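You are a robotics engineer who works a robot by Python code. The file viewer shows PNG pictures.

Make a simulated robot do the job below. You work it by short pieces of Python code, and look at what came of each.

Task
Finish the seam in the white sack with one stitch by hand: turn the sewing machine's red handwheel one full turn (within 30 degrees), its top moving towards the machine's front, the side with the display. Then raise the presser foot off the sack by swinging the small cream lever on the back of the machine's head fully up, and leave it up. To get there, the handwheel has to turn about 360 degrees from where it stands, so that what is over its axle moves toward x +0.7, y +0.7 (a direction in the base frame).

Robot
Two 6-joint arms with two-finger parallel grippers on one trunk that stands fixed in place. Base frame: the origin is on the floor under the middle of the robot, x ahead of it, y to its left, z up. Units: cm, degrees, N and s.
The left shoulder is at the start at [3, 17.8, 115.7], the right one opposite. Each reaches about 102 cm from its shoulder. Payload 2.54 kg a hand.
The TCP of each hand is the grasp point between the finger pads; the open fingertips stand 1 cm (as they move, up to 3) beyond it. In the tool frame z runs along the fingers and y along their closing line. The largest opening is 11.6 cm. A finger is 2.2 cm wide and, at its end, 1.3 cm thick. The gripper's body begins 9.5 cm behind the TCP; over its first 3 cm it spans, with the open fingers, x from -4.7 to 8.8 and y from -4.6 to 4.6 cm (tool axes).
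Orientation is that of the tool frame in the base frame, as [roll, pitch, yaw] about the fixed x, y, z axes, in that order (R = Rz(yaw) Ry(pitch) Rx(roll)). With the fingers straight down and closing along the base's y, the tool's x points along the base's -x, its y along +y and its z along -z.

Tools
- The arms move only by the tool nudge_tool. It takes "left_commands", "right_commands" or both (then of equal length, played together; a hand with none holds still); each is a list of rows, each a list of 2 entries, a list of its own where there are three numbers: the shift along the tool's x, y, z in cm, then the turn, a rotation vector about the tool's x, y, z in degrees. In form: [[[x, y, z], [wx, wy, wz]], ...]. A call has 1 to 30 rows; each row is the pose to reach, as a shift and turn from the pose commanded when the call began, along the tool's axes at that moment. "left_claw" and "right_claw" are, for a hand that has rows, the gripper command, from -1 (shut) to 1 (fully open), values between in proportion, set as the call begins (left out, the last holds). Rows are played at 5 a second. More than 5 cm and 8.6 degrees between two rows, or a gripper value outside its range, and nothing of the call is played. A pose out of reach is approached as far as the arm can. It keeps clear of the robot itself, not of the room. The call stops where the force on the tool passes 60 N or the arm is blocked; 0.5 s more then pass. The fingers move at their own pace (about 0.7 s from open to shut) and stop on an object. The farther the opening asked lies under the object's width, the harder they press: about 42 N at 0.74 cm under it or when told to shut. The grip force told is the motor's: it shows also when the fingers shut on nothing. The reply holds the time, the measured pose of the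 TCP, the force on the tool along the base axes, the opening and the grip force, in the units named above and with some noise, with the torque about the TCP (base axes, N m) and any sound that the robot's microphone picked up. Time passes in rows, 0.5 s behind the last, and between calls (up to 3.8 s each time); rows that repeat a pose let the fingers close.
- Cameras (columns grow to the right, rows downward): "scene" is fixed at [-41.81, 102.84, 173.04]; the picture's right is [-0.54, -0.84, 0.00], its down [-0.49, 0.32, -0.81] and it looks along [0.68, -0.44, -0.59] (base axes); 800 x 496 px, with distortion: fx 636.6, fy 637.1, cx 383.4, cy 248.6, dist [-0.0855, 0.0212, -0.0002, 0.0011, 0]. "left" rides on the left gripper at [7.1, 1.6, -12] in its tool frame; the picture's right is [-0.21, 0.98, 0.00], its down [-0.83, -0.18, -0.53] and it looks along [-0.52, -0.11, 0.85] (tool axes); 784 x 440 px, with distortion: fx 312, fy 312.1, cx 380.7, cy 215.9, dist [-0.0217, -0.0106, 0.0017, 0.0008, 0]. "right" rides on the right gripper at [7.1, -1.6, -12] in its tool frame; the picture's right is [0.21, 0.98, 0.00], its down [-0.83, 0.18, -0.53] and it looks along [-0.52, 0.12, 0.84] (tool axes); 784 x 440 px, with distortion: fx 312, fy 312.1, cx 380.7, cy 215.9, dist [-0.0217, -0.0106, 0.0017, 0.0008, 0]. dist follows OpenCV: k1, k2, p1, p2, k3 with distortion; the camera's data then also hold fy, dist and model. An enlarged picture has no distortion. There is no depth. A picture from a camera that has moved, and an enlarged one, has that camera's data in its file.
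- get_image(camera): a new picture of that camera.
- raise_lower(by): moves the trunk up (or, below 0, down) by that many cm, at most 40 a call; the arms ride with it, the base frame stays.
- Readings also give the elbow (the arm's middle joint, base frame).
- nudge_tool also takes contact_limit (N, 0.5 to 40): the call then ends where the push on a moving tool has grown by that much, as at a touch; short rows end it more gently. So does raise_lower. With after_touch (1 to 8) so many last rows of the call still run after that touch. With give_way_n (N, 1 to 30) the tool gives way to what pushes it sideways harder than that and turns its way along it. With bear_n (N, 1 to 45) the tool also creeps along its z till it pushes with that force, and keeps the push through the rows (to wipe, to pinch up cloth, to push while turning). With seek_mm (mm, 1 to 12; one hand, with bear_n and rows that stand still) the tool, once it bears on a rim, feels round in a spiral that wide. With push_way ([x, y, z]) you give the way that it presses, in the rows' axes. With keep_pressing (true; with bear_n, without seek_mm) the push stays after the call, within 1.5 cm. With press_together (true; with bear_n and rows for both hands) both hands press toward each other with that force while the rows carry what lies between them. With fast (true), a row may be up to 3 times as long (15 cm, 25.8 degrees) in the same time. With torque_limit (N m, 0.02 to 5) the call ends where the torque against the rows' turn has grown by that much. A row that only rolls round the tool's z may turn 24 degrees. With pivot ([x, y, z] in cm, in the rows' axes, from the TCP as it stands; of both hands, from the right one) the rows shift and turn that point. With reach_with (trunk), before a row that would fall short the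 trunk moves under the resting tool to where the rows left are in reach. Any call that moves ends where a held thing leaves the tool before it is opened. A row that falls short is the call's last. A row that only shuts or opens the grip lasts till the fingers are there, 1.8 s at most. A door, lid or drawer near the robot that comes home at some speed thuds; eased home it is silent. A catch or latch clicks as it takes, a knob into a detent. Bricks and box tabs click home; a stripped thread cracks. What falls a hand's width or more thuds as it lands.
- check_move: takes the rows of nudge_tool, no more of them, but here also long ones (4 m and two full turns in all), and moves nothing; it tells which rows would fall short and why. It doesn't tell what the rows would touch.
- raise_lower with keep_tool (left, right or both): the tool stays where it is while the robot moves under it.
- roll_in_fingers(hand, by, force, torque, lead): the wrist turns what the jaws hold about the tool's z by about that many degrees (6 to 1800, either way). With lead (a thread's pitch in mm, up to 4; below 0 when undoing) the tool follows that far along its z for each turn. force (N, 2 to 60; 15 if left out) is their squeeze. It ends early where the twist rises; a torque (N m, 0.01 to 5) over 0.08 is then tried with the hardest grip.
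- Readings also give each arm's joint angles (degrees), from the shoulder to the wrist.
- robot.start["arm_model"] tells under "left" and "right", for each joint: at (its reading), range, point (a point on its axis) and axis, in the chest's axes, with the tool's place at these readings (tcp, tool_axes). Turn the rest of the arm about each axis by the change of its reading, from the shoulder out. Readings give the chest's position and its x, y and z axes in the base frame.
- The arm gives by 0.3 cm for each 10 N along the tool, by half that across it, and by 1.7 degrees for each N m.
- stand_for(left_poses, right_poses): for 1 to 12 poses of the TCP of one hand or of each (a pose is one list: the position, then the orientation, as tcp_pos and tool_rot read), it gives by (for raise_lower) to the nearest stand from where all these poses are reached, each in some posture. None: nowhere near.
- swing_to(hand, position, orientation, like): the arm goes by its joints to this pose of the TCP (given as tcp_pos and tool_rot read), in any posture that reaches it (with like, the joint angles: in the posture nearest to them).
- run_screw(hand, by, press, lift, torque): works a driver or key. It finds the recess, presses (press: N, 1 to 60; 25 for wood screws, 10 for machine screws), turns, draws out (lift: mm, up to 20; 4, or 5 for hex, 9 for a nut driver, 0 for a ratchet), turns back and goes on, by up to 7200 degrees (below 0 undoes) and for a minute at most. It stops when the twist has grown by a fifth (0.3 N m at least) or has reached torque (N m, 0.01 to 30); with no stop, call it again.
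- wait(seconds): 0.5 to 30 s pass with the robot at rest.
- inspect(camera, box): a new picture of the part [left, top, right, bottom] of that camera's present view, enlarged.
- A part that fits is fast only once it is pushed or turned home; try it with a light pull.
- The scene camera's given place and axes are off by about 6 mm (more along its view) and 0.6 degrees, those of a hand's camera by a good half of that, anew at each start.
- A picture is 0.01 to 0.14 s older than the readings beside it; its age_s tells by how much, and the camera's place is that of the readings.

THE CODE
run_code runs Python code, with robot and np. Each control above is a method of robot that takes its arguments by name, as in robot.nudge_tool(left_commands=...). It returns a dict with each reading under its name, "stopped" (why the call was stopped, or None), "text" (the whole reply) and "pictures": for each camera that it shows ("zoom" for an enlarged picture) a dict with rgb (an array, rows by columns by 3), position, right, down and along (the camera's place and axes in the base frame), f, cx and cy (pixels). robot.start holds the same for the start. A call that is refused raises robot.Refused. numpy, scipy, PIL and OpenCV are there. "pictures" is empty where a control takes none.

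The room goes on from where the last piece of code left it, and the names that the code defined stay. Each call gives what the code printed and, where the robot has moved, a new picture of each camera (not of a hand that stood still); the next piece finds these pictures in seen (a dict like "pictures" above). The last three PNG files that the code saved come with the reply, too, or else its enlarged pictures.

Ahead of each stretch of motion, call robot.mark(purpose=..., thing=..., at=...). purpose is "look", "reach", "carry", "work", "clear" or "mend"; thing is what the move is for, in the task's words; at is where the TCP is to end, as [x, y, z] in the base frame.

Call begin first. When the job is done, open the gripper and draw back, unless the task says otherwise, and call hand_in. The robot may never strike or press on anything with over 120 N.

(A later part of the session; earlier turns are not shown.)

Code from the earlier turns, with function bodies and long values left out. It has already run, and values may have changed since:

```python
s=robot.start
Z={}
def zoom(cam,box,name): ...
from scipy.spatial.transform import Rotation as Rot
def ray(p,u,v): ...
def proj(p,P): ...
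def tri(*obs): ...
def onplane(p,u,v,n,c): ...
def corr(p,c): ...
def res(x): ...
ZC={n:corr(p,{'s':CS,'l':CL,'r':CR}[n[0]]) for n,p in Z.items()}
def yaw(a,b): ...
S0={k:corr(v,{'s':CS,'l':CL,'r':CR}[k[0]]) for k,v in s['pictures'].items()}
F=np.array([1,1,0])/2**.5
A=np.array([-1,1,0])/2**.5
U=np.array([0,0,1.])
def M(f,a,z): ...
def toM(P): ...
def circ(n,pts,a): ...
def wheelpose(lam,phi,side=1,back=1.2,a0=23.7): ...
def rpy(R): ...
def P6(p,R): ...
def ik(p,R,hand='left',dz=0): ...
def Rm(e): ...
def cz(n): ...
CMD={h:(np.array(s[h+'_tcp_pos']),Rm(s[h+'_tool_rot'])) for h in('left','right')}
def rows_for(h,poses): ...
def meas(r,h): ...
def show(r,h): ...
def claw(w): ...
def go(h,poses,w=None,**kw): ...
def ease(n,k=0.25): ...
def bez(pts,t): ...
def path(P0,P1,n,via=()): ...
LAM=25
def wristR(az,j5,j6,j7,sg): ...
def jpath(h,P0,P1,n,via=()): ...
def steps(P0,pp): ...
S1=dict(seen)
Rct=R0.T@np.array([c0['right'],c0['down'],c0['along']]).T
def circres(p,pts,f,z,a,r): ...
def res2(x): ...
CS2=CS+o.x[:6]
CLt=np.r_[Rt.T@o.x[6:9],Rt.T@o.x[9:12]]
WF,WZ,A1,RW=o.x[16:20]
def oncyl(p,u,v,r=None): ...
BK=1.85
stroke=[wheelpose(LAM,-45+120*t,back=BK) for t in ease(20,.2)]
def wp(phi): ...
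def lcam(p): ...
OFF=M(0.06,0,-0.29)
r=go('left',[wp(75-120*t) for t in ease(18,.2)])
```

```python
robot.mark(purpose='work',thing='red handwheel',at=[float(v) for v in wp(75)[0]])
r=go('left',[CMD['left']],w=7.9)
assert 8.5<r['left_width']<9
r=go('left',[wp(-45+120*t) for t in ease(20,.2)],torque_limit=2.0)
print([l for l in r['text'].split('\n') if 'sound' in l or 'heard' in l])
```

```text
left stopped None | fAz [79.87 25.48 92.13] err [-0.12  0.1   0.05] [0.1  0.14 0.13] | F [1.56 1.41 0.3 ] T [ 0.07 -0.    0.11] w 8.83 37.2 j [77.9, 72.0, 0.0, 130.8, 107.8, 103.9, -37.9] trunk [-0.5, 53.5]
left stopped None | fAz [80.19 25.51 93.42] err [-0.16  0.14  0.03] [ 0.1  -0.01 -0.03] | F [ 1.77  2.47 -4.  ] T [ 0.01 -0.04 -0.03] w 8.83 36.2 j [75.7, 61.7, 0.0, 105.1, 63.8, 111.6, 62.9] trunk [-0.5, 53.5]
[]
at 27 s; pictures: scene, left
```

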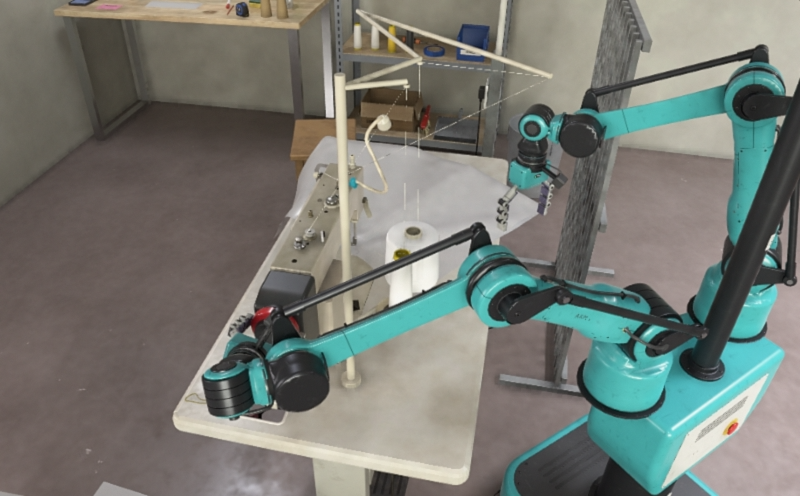

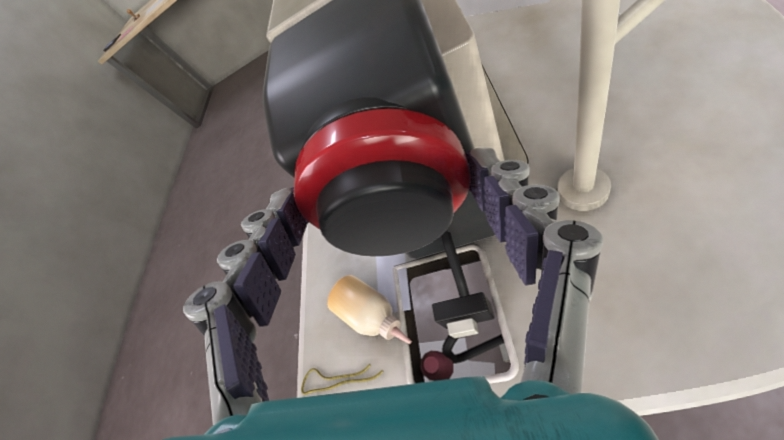

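```python
robot.mark(purpose='reach',thing='red handwheel',at=[float(v) for v in wp(-45)[0]])
r=go('left',[CMD['left']],w=10.6)
assert r['left_width']>10.2
r=go('left',[wp(75-120*t) for t in ease(18,.2)])
zoom('scene',[240,292,315,362],'s16')
```

```text
left stopped None | fAz [80.16 25.42 93.54] err [-0.18  0.04  0.15] [ 0.04  0.29 -0.17] | F [ 0.14 -0.   -0.5 ] T [ 0.04  0.01 -0.02] w 10.6 0.1 j [75.7, 61.8, 0.0, 105.1, 63.7, 111.7, 63.2] trunk [-0.5, 53.5]
left stopped None | fAz [79.8  25.54 92.28] err [-0.19  0.16  0.2 ] [-0.1  -0.12 -0.13] | F [-0.07  0.35  0.4 ] T [ 0.01  0.01 -0.04] w 10.6 0.1 j [77.8, 72.2, 0.0, 130.6, 108.1, 104.0, -38.0] trunk [-0.5, 53.5]
s16 (499, 800, 3) 4493.8 1152.1 -306.9
at 33 s; pictures: scene, left, 067_zoom.png
```

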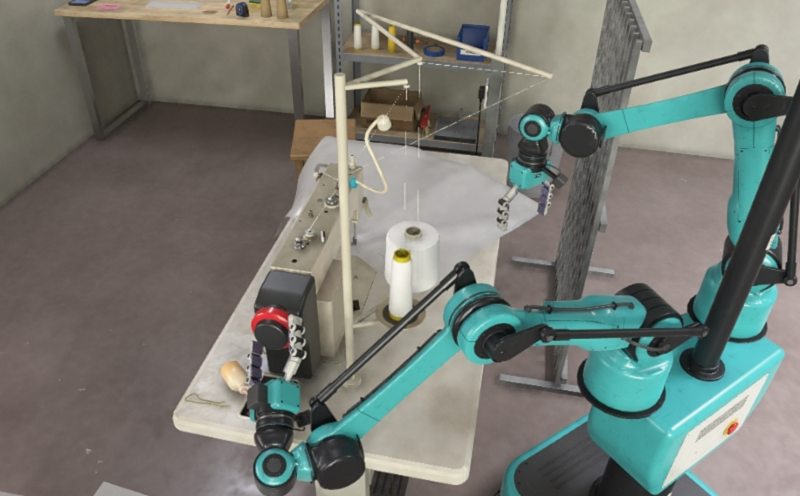

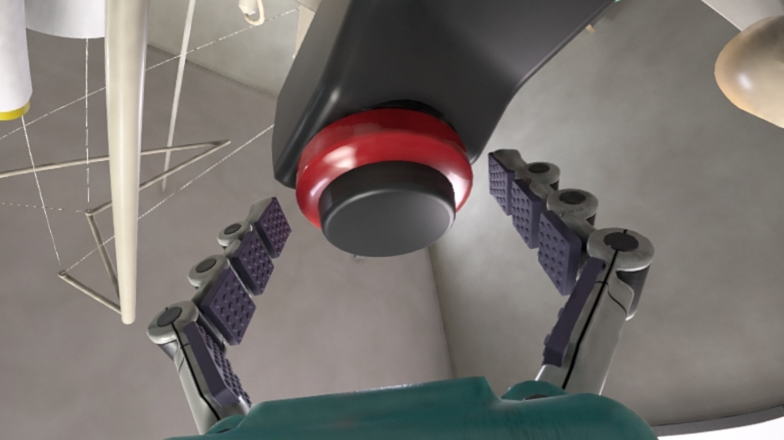

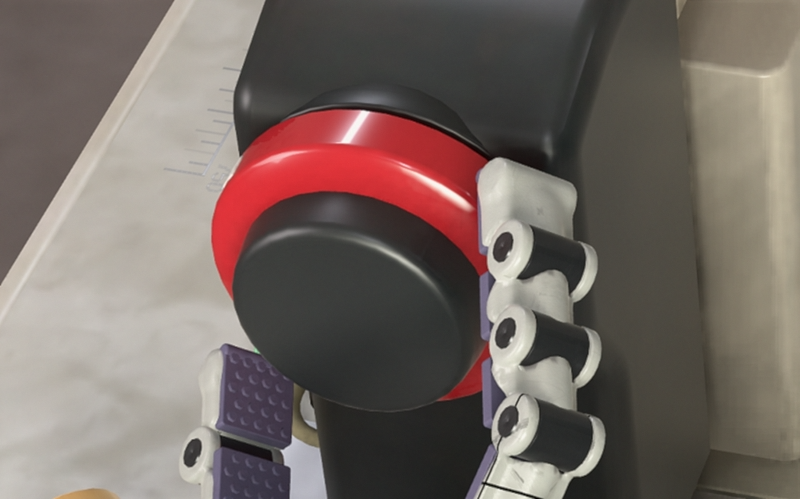

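```python
ps=corr(Z['s16'],CS2)
for ph in (135,150,165):print(ph,proj(ps,M(WF-4.45*np.cos(np.radians(ph)),23.4,WZ+4.45*np.sin(np.radians(ph)))))
robot.mark(purpose='work',thing='red handwheel',at=[float(v) for v in wp(75)[0]])
r=go('left',[CMD['left']],w=7.9)
assert 8.5<r['left_width']<9
r=go('left',[wp(-45+121*t) for t in ease(20,.2)],torque_limit=2.0)
```

```text
135 [[254.88 148.3 ]]
150 [[233.   171.08]]
165 [[221.64 199.51]]
left stopped None | fAz [79.92 25.4  92.22] err [-0.07  0.02  0.14] [-0.03 -0.08 -0.06] | F [ 0.42  0.28 -0.4 ] T [0.15 0.01 0.06] w 8.82 37.7 j [77.8, 72.3, 0.0, 130.6, 108.0, 103.9, -37.9] trunk [-0.5, 53.5]
left stopped None | fAz [80.19 25.43 93.42] err [-0.17  0.05  0.03] [0.11 0.07 0.01] | F [ 0.71  1.98 -8.  ] T [ 0.04 -0.06  0.  ] w 8.82 37.9 j [75.6, 61.7, 0.0, 105.0, 63.6, 111.8, 63.9] trunk [-0.5, 53.5]
at 38 s; pictures: scene, left
```

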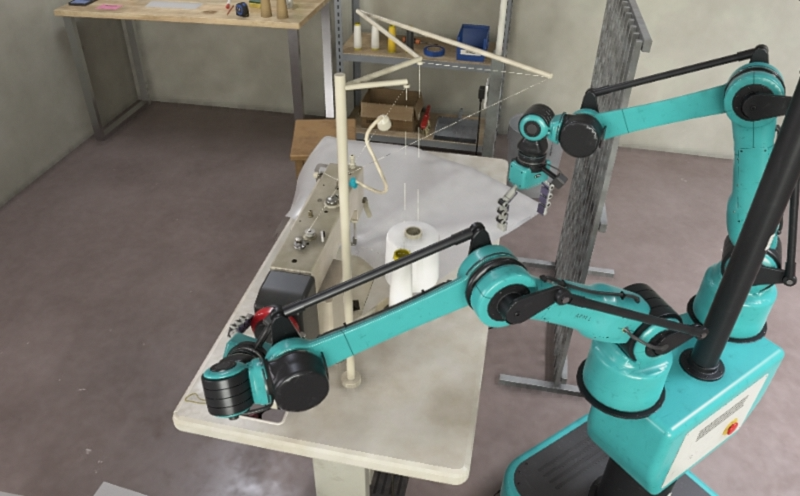

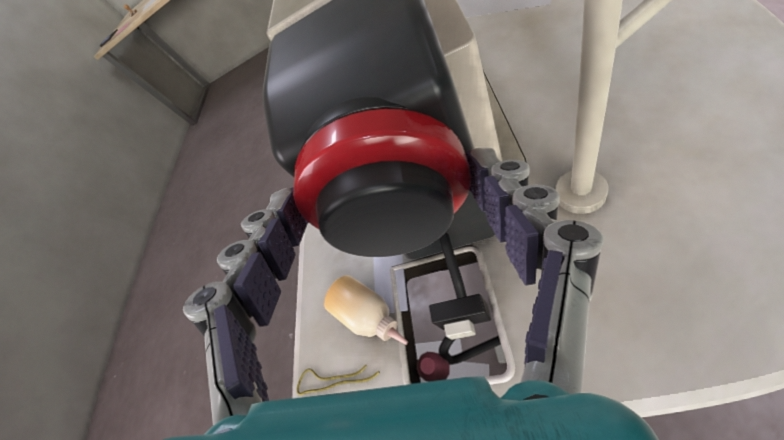

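```python
q=ik(*CMD['left'],'left',-20);pe=M(75,33,97.5);az=q[0]
for _ in range(50):
    Re=wristR(az,q[4],q[5]-2,q[6],1);az=.5*az+.5*ik(pe,Re,'left',-20)[0]
out=path(CMD['left'],(pe,Re),8,via=[CMD['left'][0]-5.5*CMD['left'][1][:,2]])
for p,R in out:print(toM(p),ik(p,R,'left',-20).round(0))
ck=robot.check_move(left_commands=rows_for('left',out))['text'];print(ck)
if 'every row' in ck:
    robot.mark(purpose='clear',thing='red handwheel',at=[float(v) for v in pe])
    r=go('left',[CMD['left']],w=11.6)
    r=go('left',out)
    zoom('scene',[335,170,405,250],'s17')
    zoom('scene',[340,105,420,205],'s18')
```

```text
[80.3  25.79 93.58] [ 76.  64.   0. 104.  64. 112.  64.]
[80.05 26.97 94.13] [ 77.  63.   0. 103.  64. 111.  64.]
[79.51 28.44 94.85] [ 78.  62.   0. 103.  64. 111.  64.]
[78.73 29.77 95.54] [ 80.  60.   0. 104.  64. 111.  64.]
[77.72 30.98 96.22] [ 81.  58.   0. 104.  64. 110.  64.]
[76.48 32.06 96.87] [ 83.  56.   0. 105.  64. 110.  64.]
[75.39 32.78 97.34] [ 84.  54.   0. 106.  64. 110.  64.]
[75.  33.  97.5] [ 84.  53.   0. 107.  64. 110.  64.]
every row is in reach
left stopped None | fAz [80.2  25.37 93.48] err [-0.15 -0.01  0.09] [0.16 0.15 0.03] | F [ 0.42 -0.57 -0.7 ] T [-0.05 -0.01  0.01] w 11.6 0.1 j [75.6, 61.8, 0.0, 104.9, 63.6, 111.8, 64.1] trunk [-0.5, 53.5]
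left stopped None | fAz [74.83 32.93 97.54] err [-0.17 -0.07  0.04] [-0.16  0.07 -0.1 ] | F [-0.21  0.07  0.5 ] T [ 0.03 -0.01  0.02] w 11.6 0.0 j [84.4, 51.4, 0.0, 107.1, 63.9, 110.1, 64.1] trunk [-0.5, 53.5]
s17 (499, 800, 3) 3967.7 483.7 490.4
s18 (499, 800, 3) 3159.0 417.1 715.2
at 41 s; pictures: scene, left, 075_zoom.png, 076_zoom.png
```

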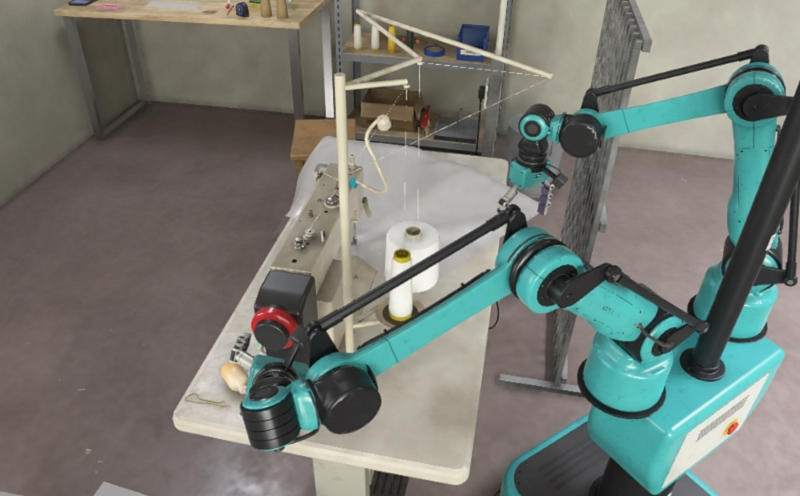

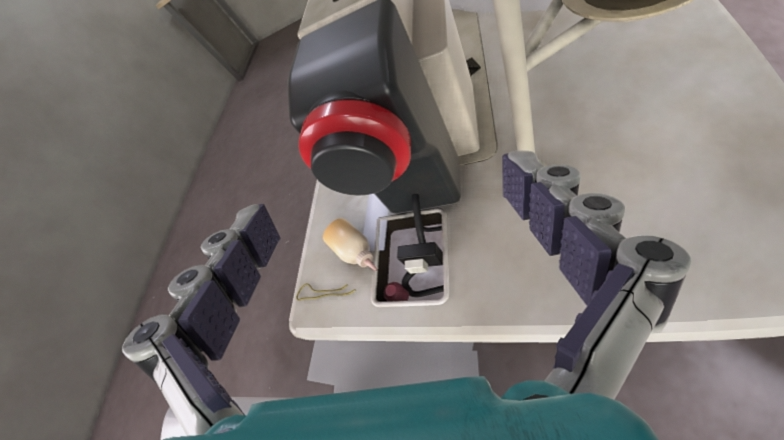

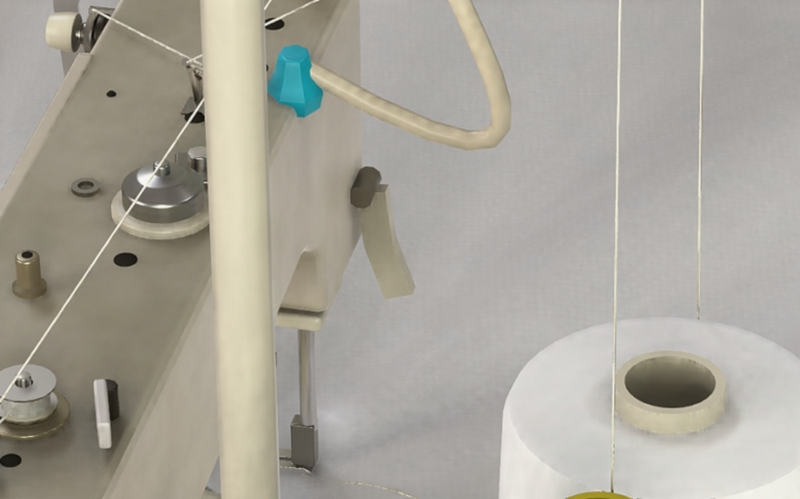

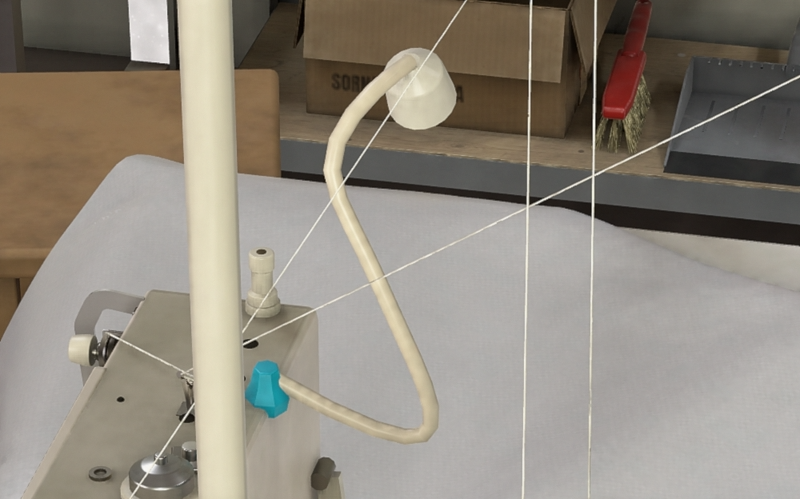

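```python
for n in('s17','s18'):ZC[n]=cz(n)
print('pivot',toM(tri((ZC['s4'],366,187),(ZC['l3'],343,329),(ZC['r2'],389,324))[0]))
print('tip outer',toM(tri((ZC['s17'],414,291),(ZC['l3'],309,187),(ZC['r2'],320,160))[0]))
for uv in [(387,297),(414,291),(386,186),(362,237),(392,232)]:print('s',uv,toM(onplane(ZC['s17'],*uv,A,-26.85)))
for uv in [(333,189),(309,187),(326,319),(352,255),(327,255)]:print('l',uv,toM(onplane(ZC['l3'],*uv,A,-26.85)))
o1,d1=ray(ZC['r1'],452,324);_,d2=ray(ZC['r1'],495,440);n=np.cross(d1,d2)
for uv in [(425,390),(380,285),(333,170),(360,105),(410,62),(425,110)]:print('neck',uv,toM(onplane(ZC['s18'],*uv,n,n@o1)))
print('needle clamp',toM(tri((ZC['l3'],461,146),(ZC['r2'],351,172))[0]))
print('foot',toM(tri((ZC['l3'],428,45),(ZC['s17'],305,445))[0]))
def levR(pitch):
    b=np.radians(pitch);z=np.cos(b)*F-np.sin(b)*U;y=A;return np.array([np.cross(y,z),y,z]).T
tipP=M(75.2,-27.2,85.6);R1=levR(25)
preR=(tipP-9.0*R1[:,2],R1)
rp=path(CMD['right'],preR,16,via=[M(50,-27.5,92.5)])
for p,R in rp:print(toM(p),ik(p,R,'right',-20).round(0),'cam',toM(p+R@np.array([9.5,-1.6,-11])))
print(steps(CMD['right'],rp),robot.check_move(right_commands=rows_for('right',rp))['text'])
print('sack corner',tri((s['pictures']['right'],549,149),(S1['right'],638,217)),tri((s['pictures']['right'],196,150),(S1['right'],104,216),(S0['scene'],543,208)))
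```

```text
pivot [ 76.06 -27.19  89.92]
tip outer [ 74.12 -26.91  85.37]
s (387, 297) [ 75.16 -26.85  85.05]
s (414, 291) [ 74.05 -26.85  85.5 ]
s (386, 186) [ 75.15 -26.85  90.28]
s (362, 237) [ 76.16 -26.85  87.76]
s (392, 232) [ 74.93 -26.85  88.17]
l (333, 189) [ 75.14 -26.85  85.07]
l (309, 187) [ 74.2  -26.85  85.38]
l (326, 319) [ 75.26 -26.85  90.09]
l (352, 255) [ 76.06 -26.85  87.35]
l (327, 255) [ 75.11 -26.85  87.72]
neck (425, 390) [ 69.09 -18.81 100.39]
neck (380, 285) [ 71.42 -19.92 104.88]
neck (333, 170) [ 73.82 -21.11 109.7 ]
neck (360, 105) [ 72.73 -21.8  112.63]
neck (410, 62) [ 70.59 -22.25 114.67]
neck (425, 110) [ 69.8  -21.77 112.71]
needle clamp [ 80.12 -26.65  81.15]
foot [ 78.74 -26.88  77.11]
[ 37.63 -27.53  90.29] [-30.  17.   0. 117.  -0.  89.  30.] cam [ 29.65 -21.95 101.19]
[ 38.43 -27.52  90.42] [-31.  17.   0. 117.  -0.  87.  29.] cam [ 29.97 -21.98 100.97]
[ 39.78 -27.52  90.62] [-31.  17.   0. 117.  -1.  84.  27.] cam [ 30.54 -22.06 100.55]
[ 41.7  -27.51  90.84] [-32.  17.   0. 117.  -1.  79.  25.] cam [ 31.45 -22.24  99.84]
[ 43.96 -27.5   91.04] [-33.  17.   0. 118.  -2.  74.  23.] cam [ 32.65 -22.54  98.87]
[ 46.28 -27.48  91.15] [-33.  17.   0. 119.  -2.  68.  20.] cam [ 34.05 -22.95  97.76]
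[ 48.66 -27.46  91.19] [-33.  18.   0. 120.  -1.  63.  17.] cam [ 35.65 -23.44  96.51]
[ 51.1  -27.43  91.16] [-34.  20.   0. 122.  -1.  57.  13.] cam [ 37.45 -24.02  95.14]
[ 53.61 -27.4   91.05] [-34.  22.   0. 124.   1.  52.   9.] cam [ 39.48 -24.68  93.68]
[ 56.17 -27.37  90.87] [-34.  25.   0. 126.   3.  46.   4.] cam [ 41.74 -25.4   92.13]
[ 58.8  -27.33  90.62] [-33.  28.   0. 129.   6.  41.  -1.] cam [ 44.22 -26.19  90.51]
[ 61.48 -27.29  90.29] [-33.  32.   0. 131.  10.  36.  -8.] cam [ 46.94 -27.03  88.85]
[ 63.89 -27.25  89.94] [-33.  36.   0. 132.  16.  32. -16.] cam [ 49.5  -27.79  87.36]
[ 65.63 -27.22  89.65] [-33.  39.   0. 133.  20.  30. -22.] cam [ 51.44 -28.35  86.3 ]
[ 66.69 -27.21  89.47] [-32.  41.   0. 134.  24.  28. -26.] cam [ 52.65 -28.69  85.66]
[ 67.04 -27.2   89.4 ] [-32.  41.   0. 134.  25.  28. -28.] cam [ 53.06 -28.8   85.44]
(np.float64(2.707780813345761), np.float64(6.476672116958401)) every row is in reach
sack corner (array([49.46, 34.69, 75.99]), [0.12, 0.12]) (array([ 62.6 , -19.84,  74.51]), [0.34, 0.42, 0.75])
at 41 s; pictures: scene
```

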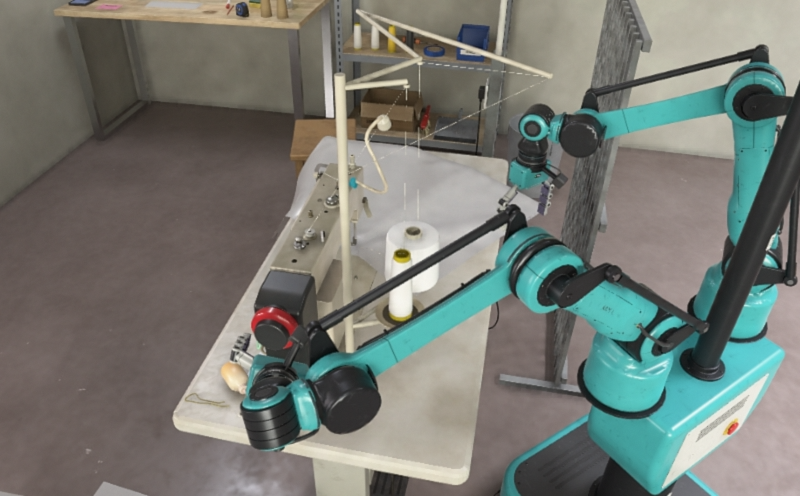

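```python
R1=levR(20);preR=(tipP-8.0*R1[:,2],R1)
rp=path(CMD['right'],preR,16,via=[M(50,-27.5,92)])
print(steps(CMD['right'],rp),robot.check_move(right_commands=rows_for('right',rp))['text'])
robot.mark(purpose='reach',thing='small cream lever',at=[float(v) for v in preR[0]])
r=go('right',rp,w=3.0)
S3=robot.get_image(camera='right')['pictures']
uv=proj(S3['right'],M(75,-27.2,86))[0];print(uv)
zoom('right',[int(uv[0]-90),int(uv[1]-70),int(uv[0]+90),int(uv[1]+100)],'r3')
zoom('scene',[335,170,415,250],'s19')
```

```text
(np.float64(2.803905668691997), np.float64(6.811242955601306)) every row is in reach
right stopped None | fAz [ 67.58 -27.23  88.52] err [-0.1  -0.03  0.18] [ 0.1  -0.1  -0.02] | F [0.   0.85 0.1 ] T [0.02 0.02 0.  ] w 3.04 0.0 j [-32.1, 43.2, 0.0, 137.9, 31.5, 23.4, -33.6] trunk [-0.5, 53.5]
[378.94 148.54]
r3 (443, 784, 3) 807.1 399.3 360.2
s19 (499, 800, 3) 3967.7 452.6 490.4
at 45 s; pictures: scene, right, 083_zoom.png, 084_zoom.png
```

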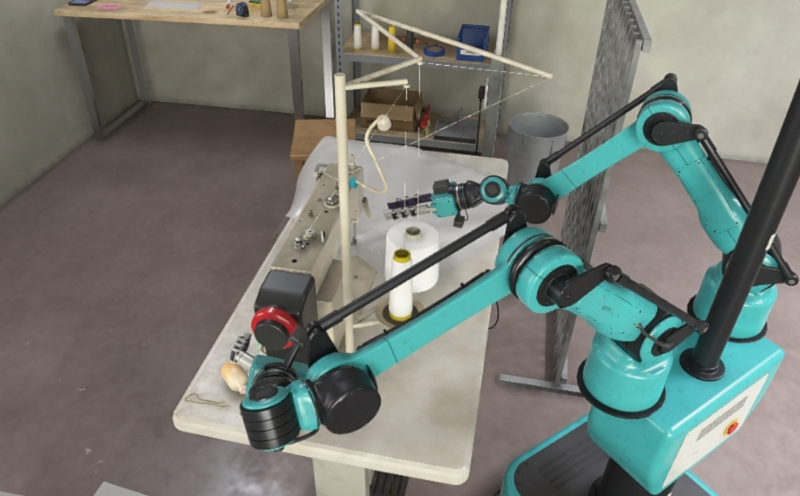

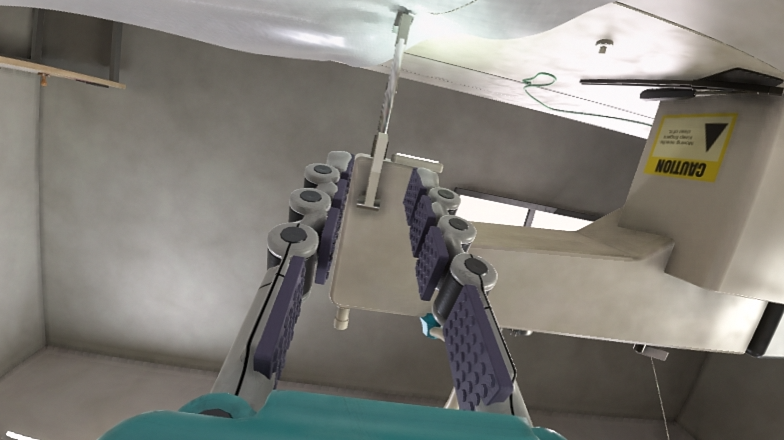

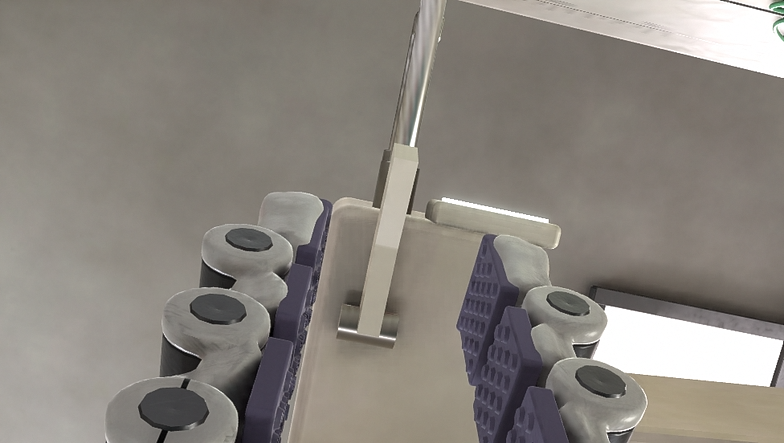

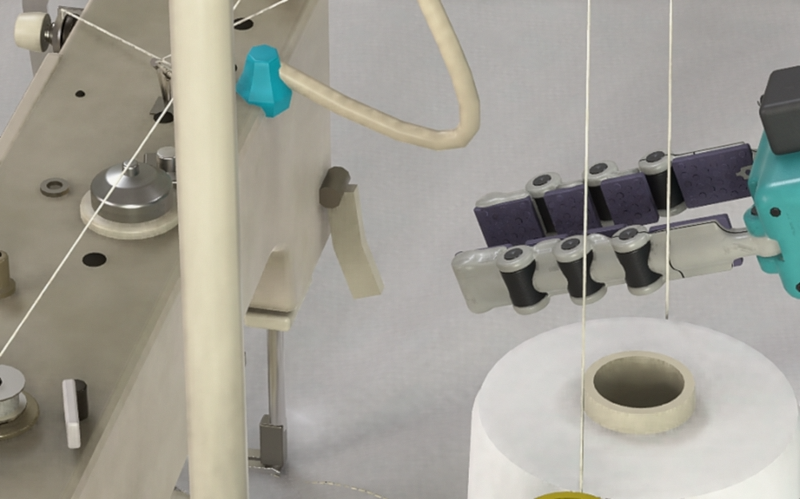

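```python
ps=cz('s19');pr=Z['r3'];pt_,Rt_=meas(r,'right')
for nm,a,b in [('far pad top',(474,209),(322,262)),('far pad base top',(528,203),(313,285)),('lever tip out',(383,291),(417,165)),('lever tip in',(356,297),(418,149)),('lever top out',(355,186),(379,337)),('pin',(336,187),(368,326)),('near tip low',(473,308),(497,236))]:
    X,e=tri((ps,*a),(pr,*b));print(nm,toM(X),e,'tool',Rt_.T@(X-pt_))
for uv in [(474,209),(488,246),(528,203)]:print('scene pad',Rt_.T@(onplane(ps,*uv,Rt_[:,1],Rt_[:,1]@pt_-1.52)-pt_))
for uv in [(484,237),(457,326),(500,284),(472,385)]:print('cam pad',Rt_.T@(onplane(pr,*uv,Rt_[:,1],Rt_[:,1]@pt_+1.55)-pt_))
for uv in [(484,237),(332,203),(500,284),(311,243)]:print('cam pad x',Rt_.T@(onplane(pr,*uv,Rt_[:,0],Rt_[:,0]@pt_+1.09)-pt_))
for uv in [(392,159),(417,165)]:print('tip',toM(onplane(pr,*uv,F,74.1)))
for uv in [(358,333),(379,337)]:print('top',toM(onplane(pr,*uv,F,75.2)))
for uv in [(345,199),(420,213)]:print('head bottom',toM(onplane(pr,*uv,F,76.6)))
zoom('right',[365,0,445,80],'r4')
zoom('right',[350,60,430,140],'r5')
```

```text
far pad top [ 70.85 -28.86  88.17] [0.35, 0.35] tool [-0.79 -1.63  3.19]
far pad base top [ 68.72 -29.01  88.51] [0.48, 0.48] tool [-0.38 -1.78  1.08]
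lever tip out [ 74.04 -26.85  85.45] [0.04, 0.04] tool [0.69 0.38 7.12]
lever tip in [ 75.15 -26.81  85.01] [0.05, 0.05] tool [0.72 0.41 8.32]
lever top out [ 75.18 -26.87  90.12] [0.12, 0.12] tool [-4.09  0.37  6.6 ]
pin [ 75.99 -27.11  89.93] [0.02, 0.02] tool [-4.19  0.13  7.43]
near tip low [ 70.   -25.23  86.48] [0.13, 0.13] tool [1.1  2.   2.98]
scene pad [-1.21 -1.52  2.93]
scene pad [ 0.55 -1.52  2.95]
scene pad [-1.02 -1.52  0.68]
cam pad [1.17 1.55 2.31]
cam pad [-0.9   1.55  2.37]
cam pad [ 1.37  1.55 -0.12]
cam pad [-0.5   1.55 -0.42]
cam pad x [1.09 1.59 2.5 ]
cam pad x [ 1.09 -1.45  2.62]
cam pad x [1.09 1.7  0.5 ]
cam pad x [ 1.09 -1.67  0.62]
tip [ 74.1  -27.45  85.39]
tip [ 74.1  -26.82  85.41]
top [ 75.2  -27.38  90.02]
top [ 75.2  -26.8   90.02]
head bottom [ 76.6  -28.38  86.62]
head bottom [ 76.6  -26.25  86.58]
r4 (443, 784, 3) 1666.9 260.6 1174.0
r5 (443, 784, 3) 1703.9 341.1 858.8
at 45 s; pictures: 086_zoom.png, 087_zoom.png
```

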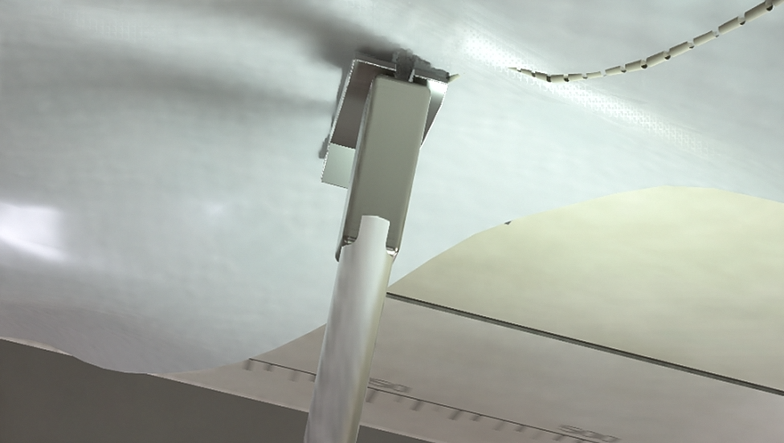

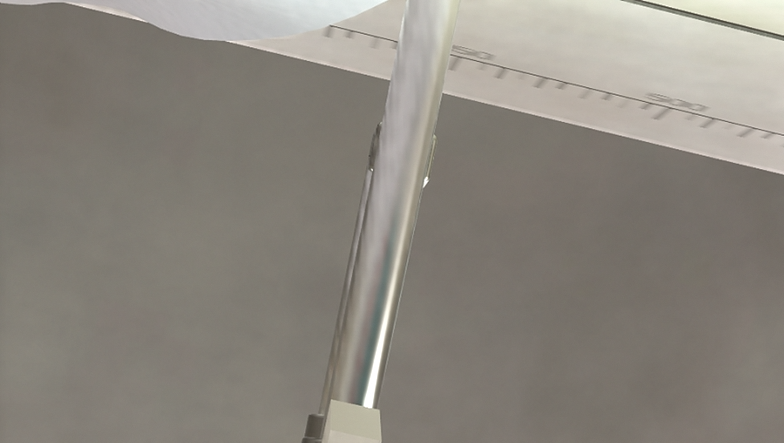

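```python
print('needle clamp now',toM(onplane(Z['r5'],404,155,F,80.12)),'(81.15 high at the start)')
gl=(CMD['right'][0]+R1@np.array([0.35,0.1,5.55]),R1)
robot.mark(purpose='reach',thing='small cream lever',at=[float(v) for v in gl[0]])
r=go('right',path(CMD['right'],gl,7),w=1.8,contact_limit=5)
zoom('right',[320,110,450,250],'r6')
zoom('scene',[335,170,415,250],'s20')
```

```text
needle clamp now [ 80.12 -26.78  81.06] (81.15 high at the start)
right stopped None | fAz [ 72.58 -27.2   86.37] err [-0.2  -0.1   0.26] [ 0.07 -0.   -0.11] | F [ 0.35 -0.07  0.  ] T [-0.01  0.01  0.  ] w 1.84 0.1 j [-33.2, 51.3, 0.0, 134.2, 29.2, 22.9, -31.1] trunk [-0.5, 53.5]
r6 (443, 784, 3) 983.5 378.5 335.7
s20 (499, 800, 3) 3967.7 452.6 490.4
at 48 s; pictures: scene, right, 089_zoom.png, 090_zoom.png
```

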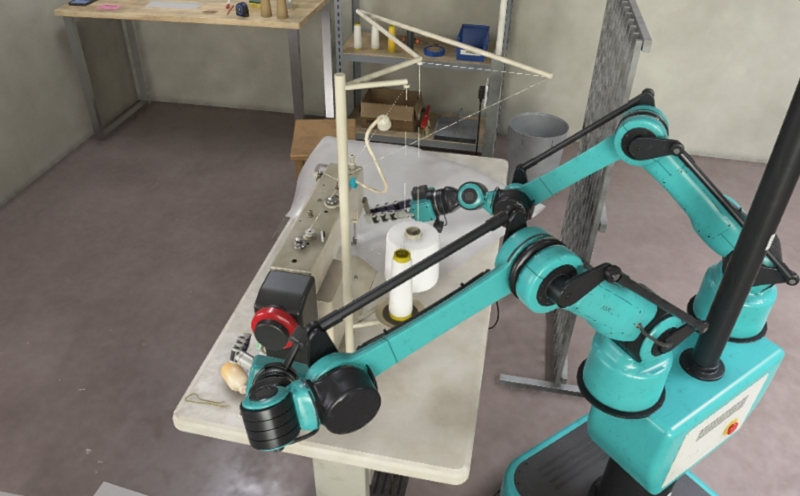

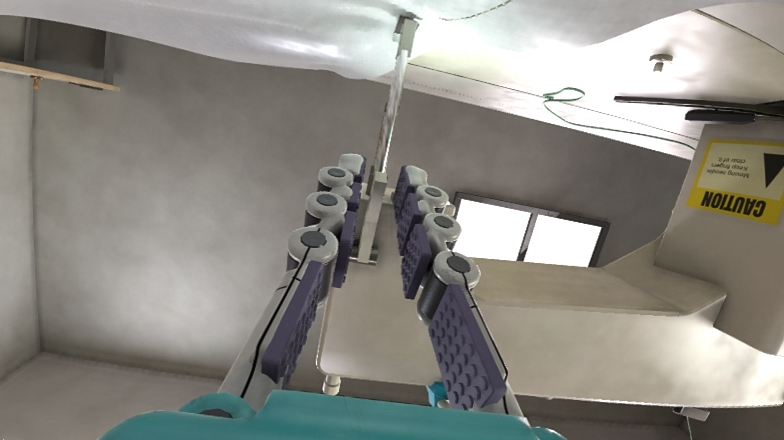

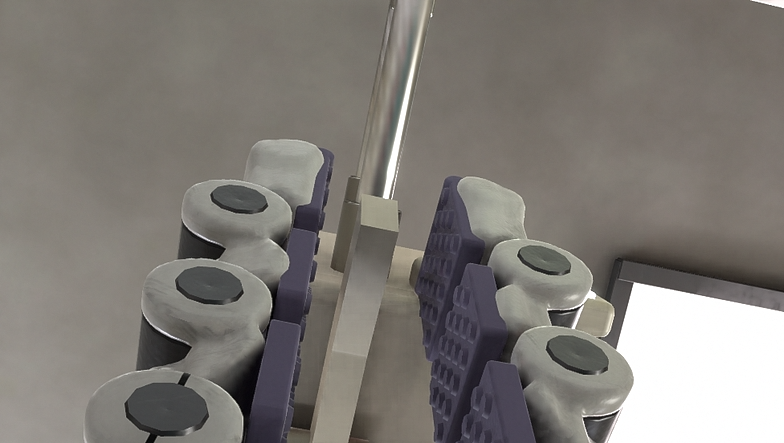

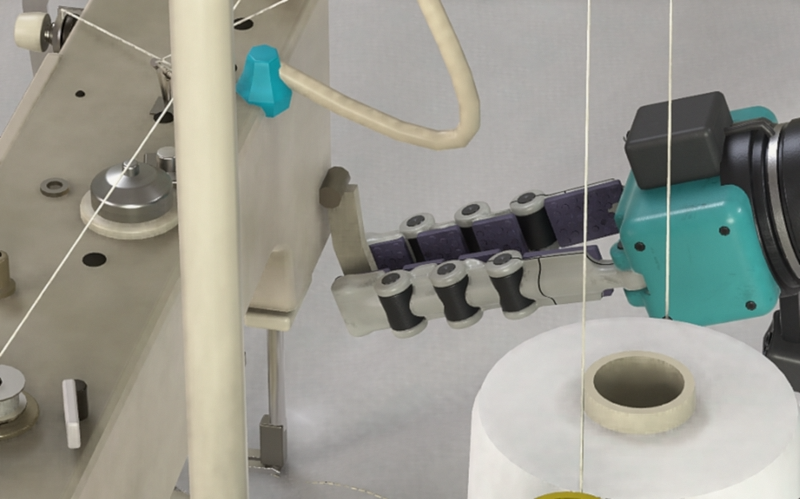

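```python
ERR=M(-0.15,-0.05,0.22)
PIV=M(76.03,-27.12,89.92)-ERR
PIN0=M(74.86,-27.12,85.95)-ERR
vt=R1.T@(PIN0-CMD['right'][0]);print(vt)
def lev(th):
    Rl=Rot.from_rotvec(A*np.radians(th)).as_matrix()
    R=levR(20+0.33*min(th,90));return PIV+Rl@(PIN0-PIV)-R@vt,R
for th in(0,30,60,90):print(th,toM(lev(th)[0]+lev(th)[1]@vt),ik(*lev(th),'right',-20).round(0))
arc=[lev(th) for th in np.arange(1,31)*3.0]
ck=robot.check_move(right_commands=rows_for('right',arc))['text'];print(ck)
assert 'every row' in ck and toM(lev(30)[0]+lev(30)[1]@vt)[0]<74
robot.mark(purpose='work',thing='small cream lever',at=[float(v) for v in lev(70)[0]])
r=go('right',[CMD['right']],w=0.12)
if r['right_finger_force']>8 and np.linalg.norm(r['right_contact_force'])<15:
    r=go('right',arc,contact_limit=13)
    print(r['text'])
    p,R=meas(r,'right');d=toM(p+R@vt-ERR-PIV);d0=toM(PIN0-PIV)
    print('angle',np.degrees(np.arctan2(-d[0],-d[2])-np.arctan2(-d0[0],-d0[2])),np.linalg.norm(d))
zoom('right',[300,0,470,300],'r7')
zoom('scene',[335,170,415,250],'s21')
```

```text
[-0.41  0.03  2.23]
0 [ 75.01 -27.07  85.73] [-34.  53.   0. 134.  29.  23. -31.]
30 [ 73.18 -27.07  86.85] [-34.  47.   0. 128.  19.  32. -22.]
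60 [ 72.16 -27.07  88.73] [-34.  44.   0. 119.  13.  41. -17.]
90 [ 72.21 -27.07  90.87] [-34.  45.   0. 107.   9.  51. -14.]
every row is in reach
right stopped None | fAz [ 72.61 -27.23  86.36] err [-0.17 -0.13  0.25] [ 0.2  -0.2  -0.24] | F [0.35 0.07 0.3 ] T [-0.04  0.1  -0.04] w 0.77 42.1 j [-33.2, 51.4, 0.0, 134.4, 29.6, 22.6, -31.3] trunk [-0.5, 53.5]
right stopped stopped in row 6 (right hand): the force on the tool changed by as much as was asked; the commanded pose now lies on the row's line, as far along as the tool got | fAz [ 72.44 -27.2   86.71] err [0. 0. 0.] [0. 0. 0.] | F [ 4.38 -0.57  0.1 ] T [-0.08  0.22  0.01] w 0.77 42.2 j [-33.3, 49.6, 0.0, 131.5, 24.0, 26.4, -26.3] trunk [-0.5, 53.5]
time_s: 51.0
left_tcp_pos: [29.63, 76.19, 97.54]
left_tool_rot: [-148.6, -61.0, -62.7]
left_contact_force: [0.0, 0.4, 0.1]
left_torque: [0.03, 0.02, -0.01]
left_width: 11.6
left_finger_force: 0.2
left_joint angles: [84.5, 51.3, 0.0, 107.1, 63.9, 110.2, 64.0]
left_elbow: [6.06, 45.0, 117.8]
right_tcp_pos: [70.46, 31.99, 86.71]
right_tool_rot: [180.0, 65.7, -135.3]
right_contact_force: [3.5, 2.7, 0.1]
right_torque: [-0.21, 0.1, 0.01]
right_width: 0.77
right_finger_force: 42.2
right_joint angles: [-33.3, 49.6, 0.0, 131.5, 24.0, 26.4, -26.3]
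right_elbow: [25.44, -2.88, 118.79]
right joints allow a turn about the tool's z of: [200.0, -140.0]
trunk travel left (down, up): [-0.5, 53.5]
chest position: [0.27, 0.26, 95.62]
chest axes: [[1.0, -0.0001, -0.0027], [0.0001, 1.0, -0.0035], [0.0027, 0.0035, 1.0]]
stopped in row 6 (right hand): the force on the tool changed by as much as was asked; the commanded pose now lies on the row's line, as far along as the tool got
angle 3.8844591519860034 4.004679406368191
r7 (443, 784, 3) 454.6 385.8 320.7
s21 (499, 800, 3) 3967.7 452.6 490.4
at 51 s; pictures: scene, right, 095_zoom.png, 096_zoom.png
```

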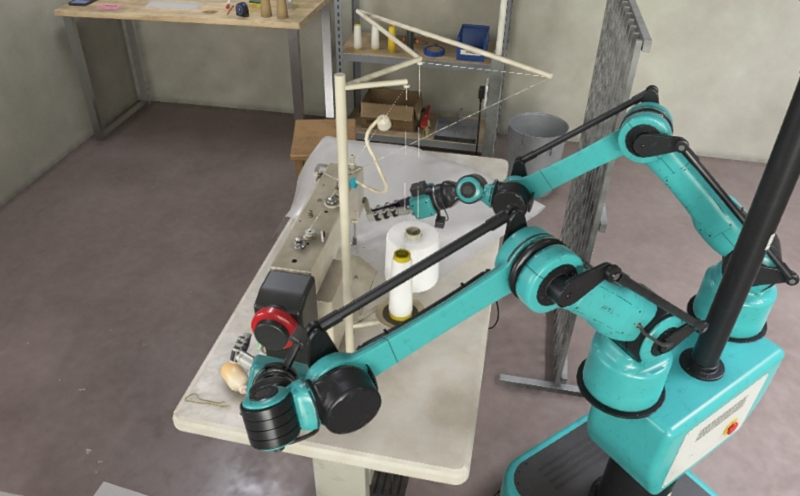

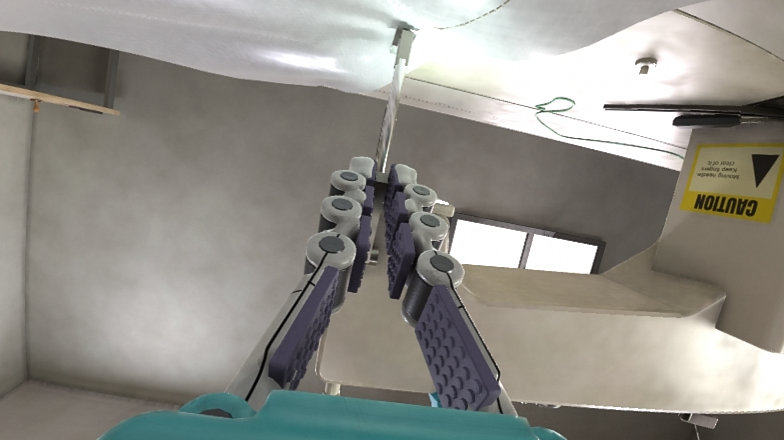

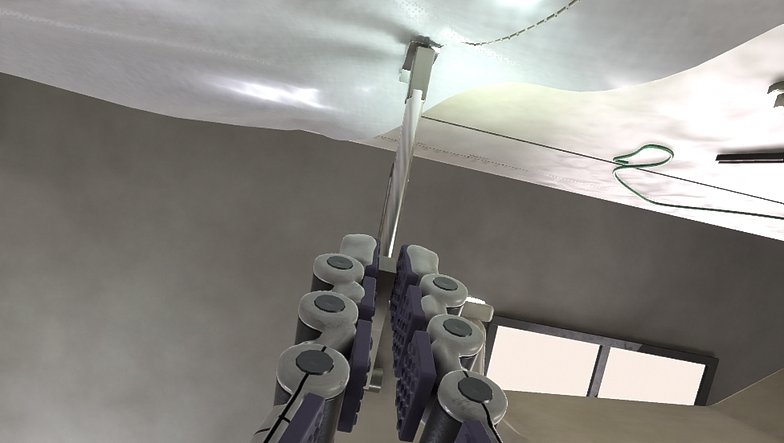

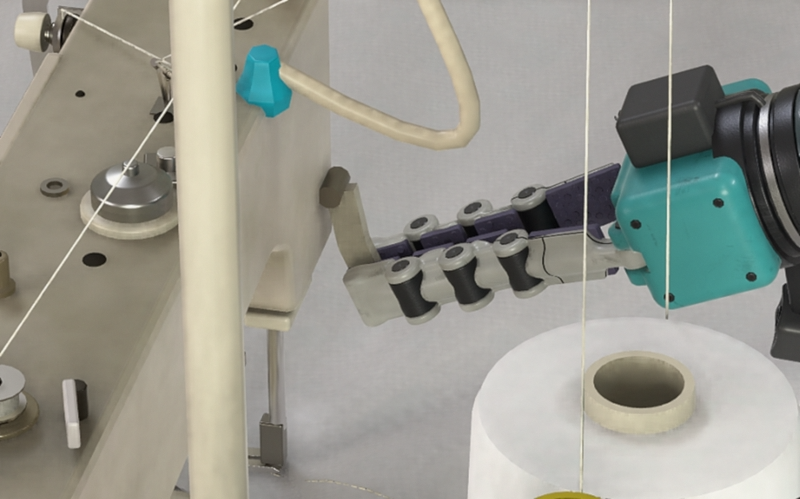

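```python
PV=M(76.03,-27.15,89.92)
def lev_angle(p,R):
    d=toM(p+R@vt-PV);return np.degrees(np.arctan2(-d[0],-d[2])-np.arctan2(-d0[0],-d0[2]))
def arc_from(P,dths,ratio):
    p,R=P;pin=p+R@vt;out=[]
    for t in dths:
        Rn=Rot.from_rotvec(A*np.radians(t*ratio)).as_matrix()@R
        out.append((PV+Rot.from_rotvec(A*np.radians(t)).as_matrix()@(pin-PV)-Rn@vt,Rn))
    return out
def lev_report(r):
    p,R=meas(r,'right');T=np.array(r['right_torque'])+np.cross((p-PV)/100,r['right_contact_force'])
    print('angle',round(lev_angle(p,R),1),'radius',round(np.linalg.norm(p+R@vt-PV),2),'hinge torque',round(T@A,2),[l for l in r['text'].split('\n') if 'ound' in l or 'click' in l])
r=go('right',[CMD['right']],w=0.55)
lev_report(r)
if 6<r['right_finger_force']<26:
    r=go('right',arc_from(CMD['right'],np.arange(1,29)*3.0,0.4),contact_limit=13)
    lev_report(r)
zoom('right',[300,0,470,300],'r8')
zoom('scene',[335,160,415,250],'s22')
```

```text
right stopped None | fAz [ 72.44 -27.2   86.7 ] err [ 0.    0.   -0.01] [-0.  -0.1  0. ] | F [-1.34  0.64 -0.5 ] T [-0.06 -0.1   0.02] w 0.79 11.2 j [-33.3, 49.7, 0.0, 131.5, 24.0, 26.4, -26.4] trunk [-0.5, 53.5]
angle 3.8 radius 4.01 hinge torque -0.07 []
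right stopped stopped in row 5 (right hand): the force on the tool changed by as much as was asked; the commanded pose now lies on the row's line, as far along as the tool got | fAz [ 72.22 -27.24  86.9 ] err [0. 0. 0.] [0. 0. 0.] | F [ 0.42  0.57 -0.3 ] T [-0.02  0.12  0.06] w 0.79 11.8 j [-33.3, 48.8, 0.0, 129.2, 21.4, 29.3, -24.2] trunk [-0.5, 53.5]
angle 7.6 radius 4.03 hinge torque 0.1 []
r8 (443, 784, 3) 454.6 385.8 320.7
s22 (499, 800, 3) 3524.2 446.7 491.3
at 53 s; pictures: scene, right, 100_zoom.png, 101_zoom.png
```

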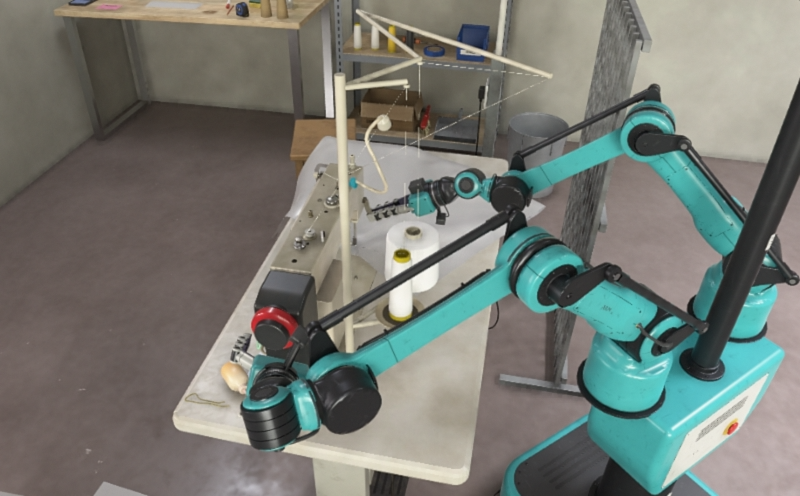

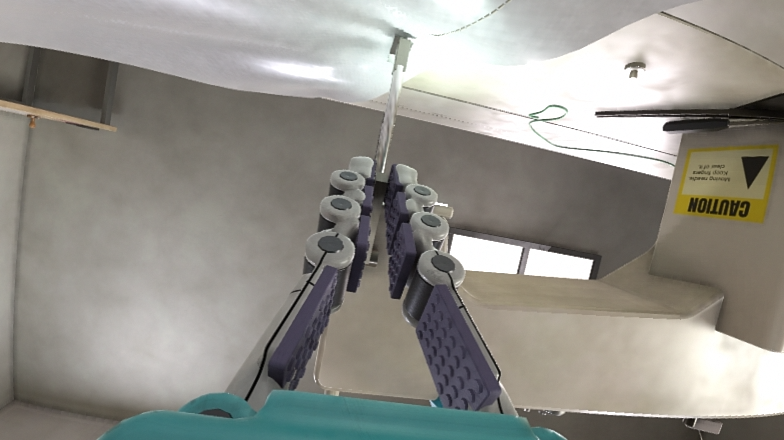

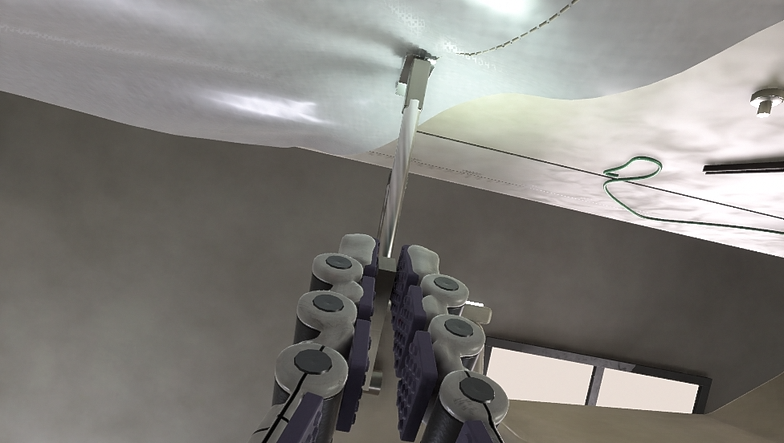

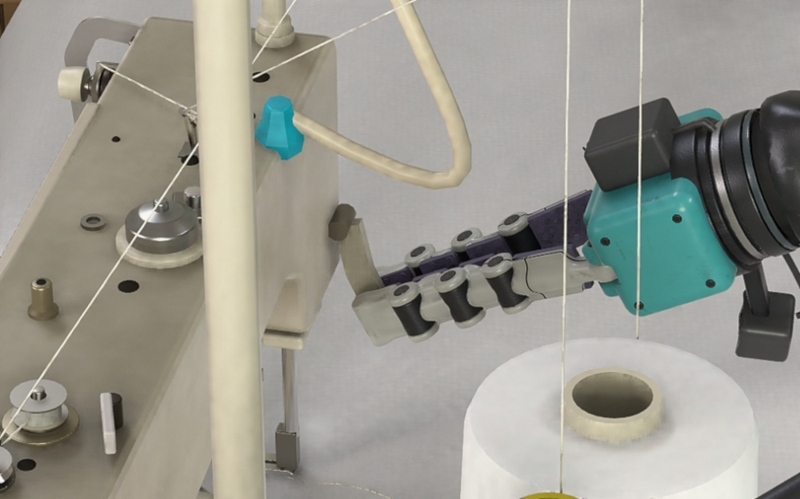

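```python
a2=arc_from(CMD['right'],34*ease(12,.2),1.0)
print(ik(*a2[-1],'right',-20),robot.check_move(right_commands=rows_for('right',a2))['text'])
robot.mark(purpose='work',thing='small cream lever',at=[float(v) for v in a2[-1][0]])
r=go('right',a2,contact_limit=15,torque_limit=0.8)
lev_report(r)
zoom('right',[300,0,470,300],'r9')
zoom('scene',[330,105,450,250],'s23')
```

```text
[-34.99  54.87   0.    98.87   5.32  61.86 -11.28] every row is in reach
right stopped None | fAz [ 71.62 -27.22  88.92] err [ 0.44  0.02 -0.62] [-0.03 -0.2  -0.07] | F [  5.94  -0.28 -11.6 ] T [-0.04 -0.04  0.03] w 0.79 11.6 j [-34.9, 53.7, 0.0, 100.1, 5.3, 61.3, -11.3] trunk [-0.5, 53.5]
angle 30.8 radius 4.06 hinge torque -0.61 []
r9 (443, 784, 3) 454.6 385.8 320.7
s23 (499, 800, 3) 2182.0 377.3 494.3
at 56 s; pictures: scene, right, 105_zoom.png, 106_zoom.png
```

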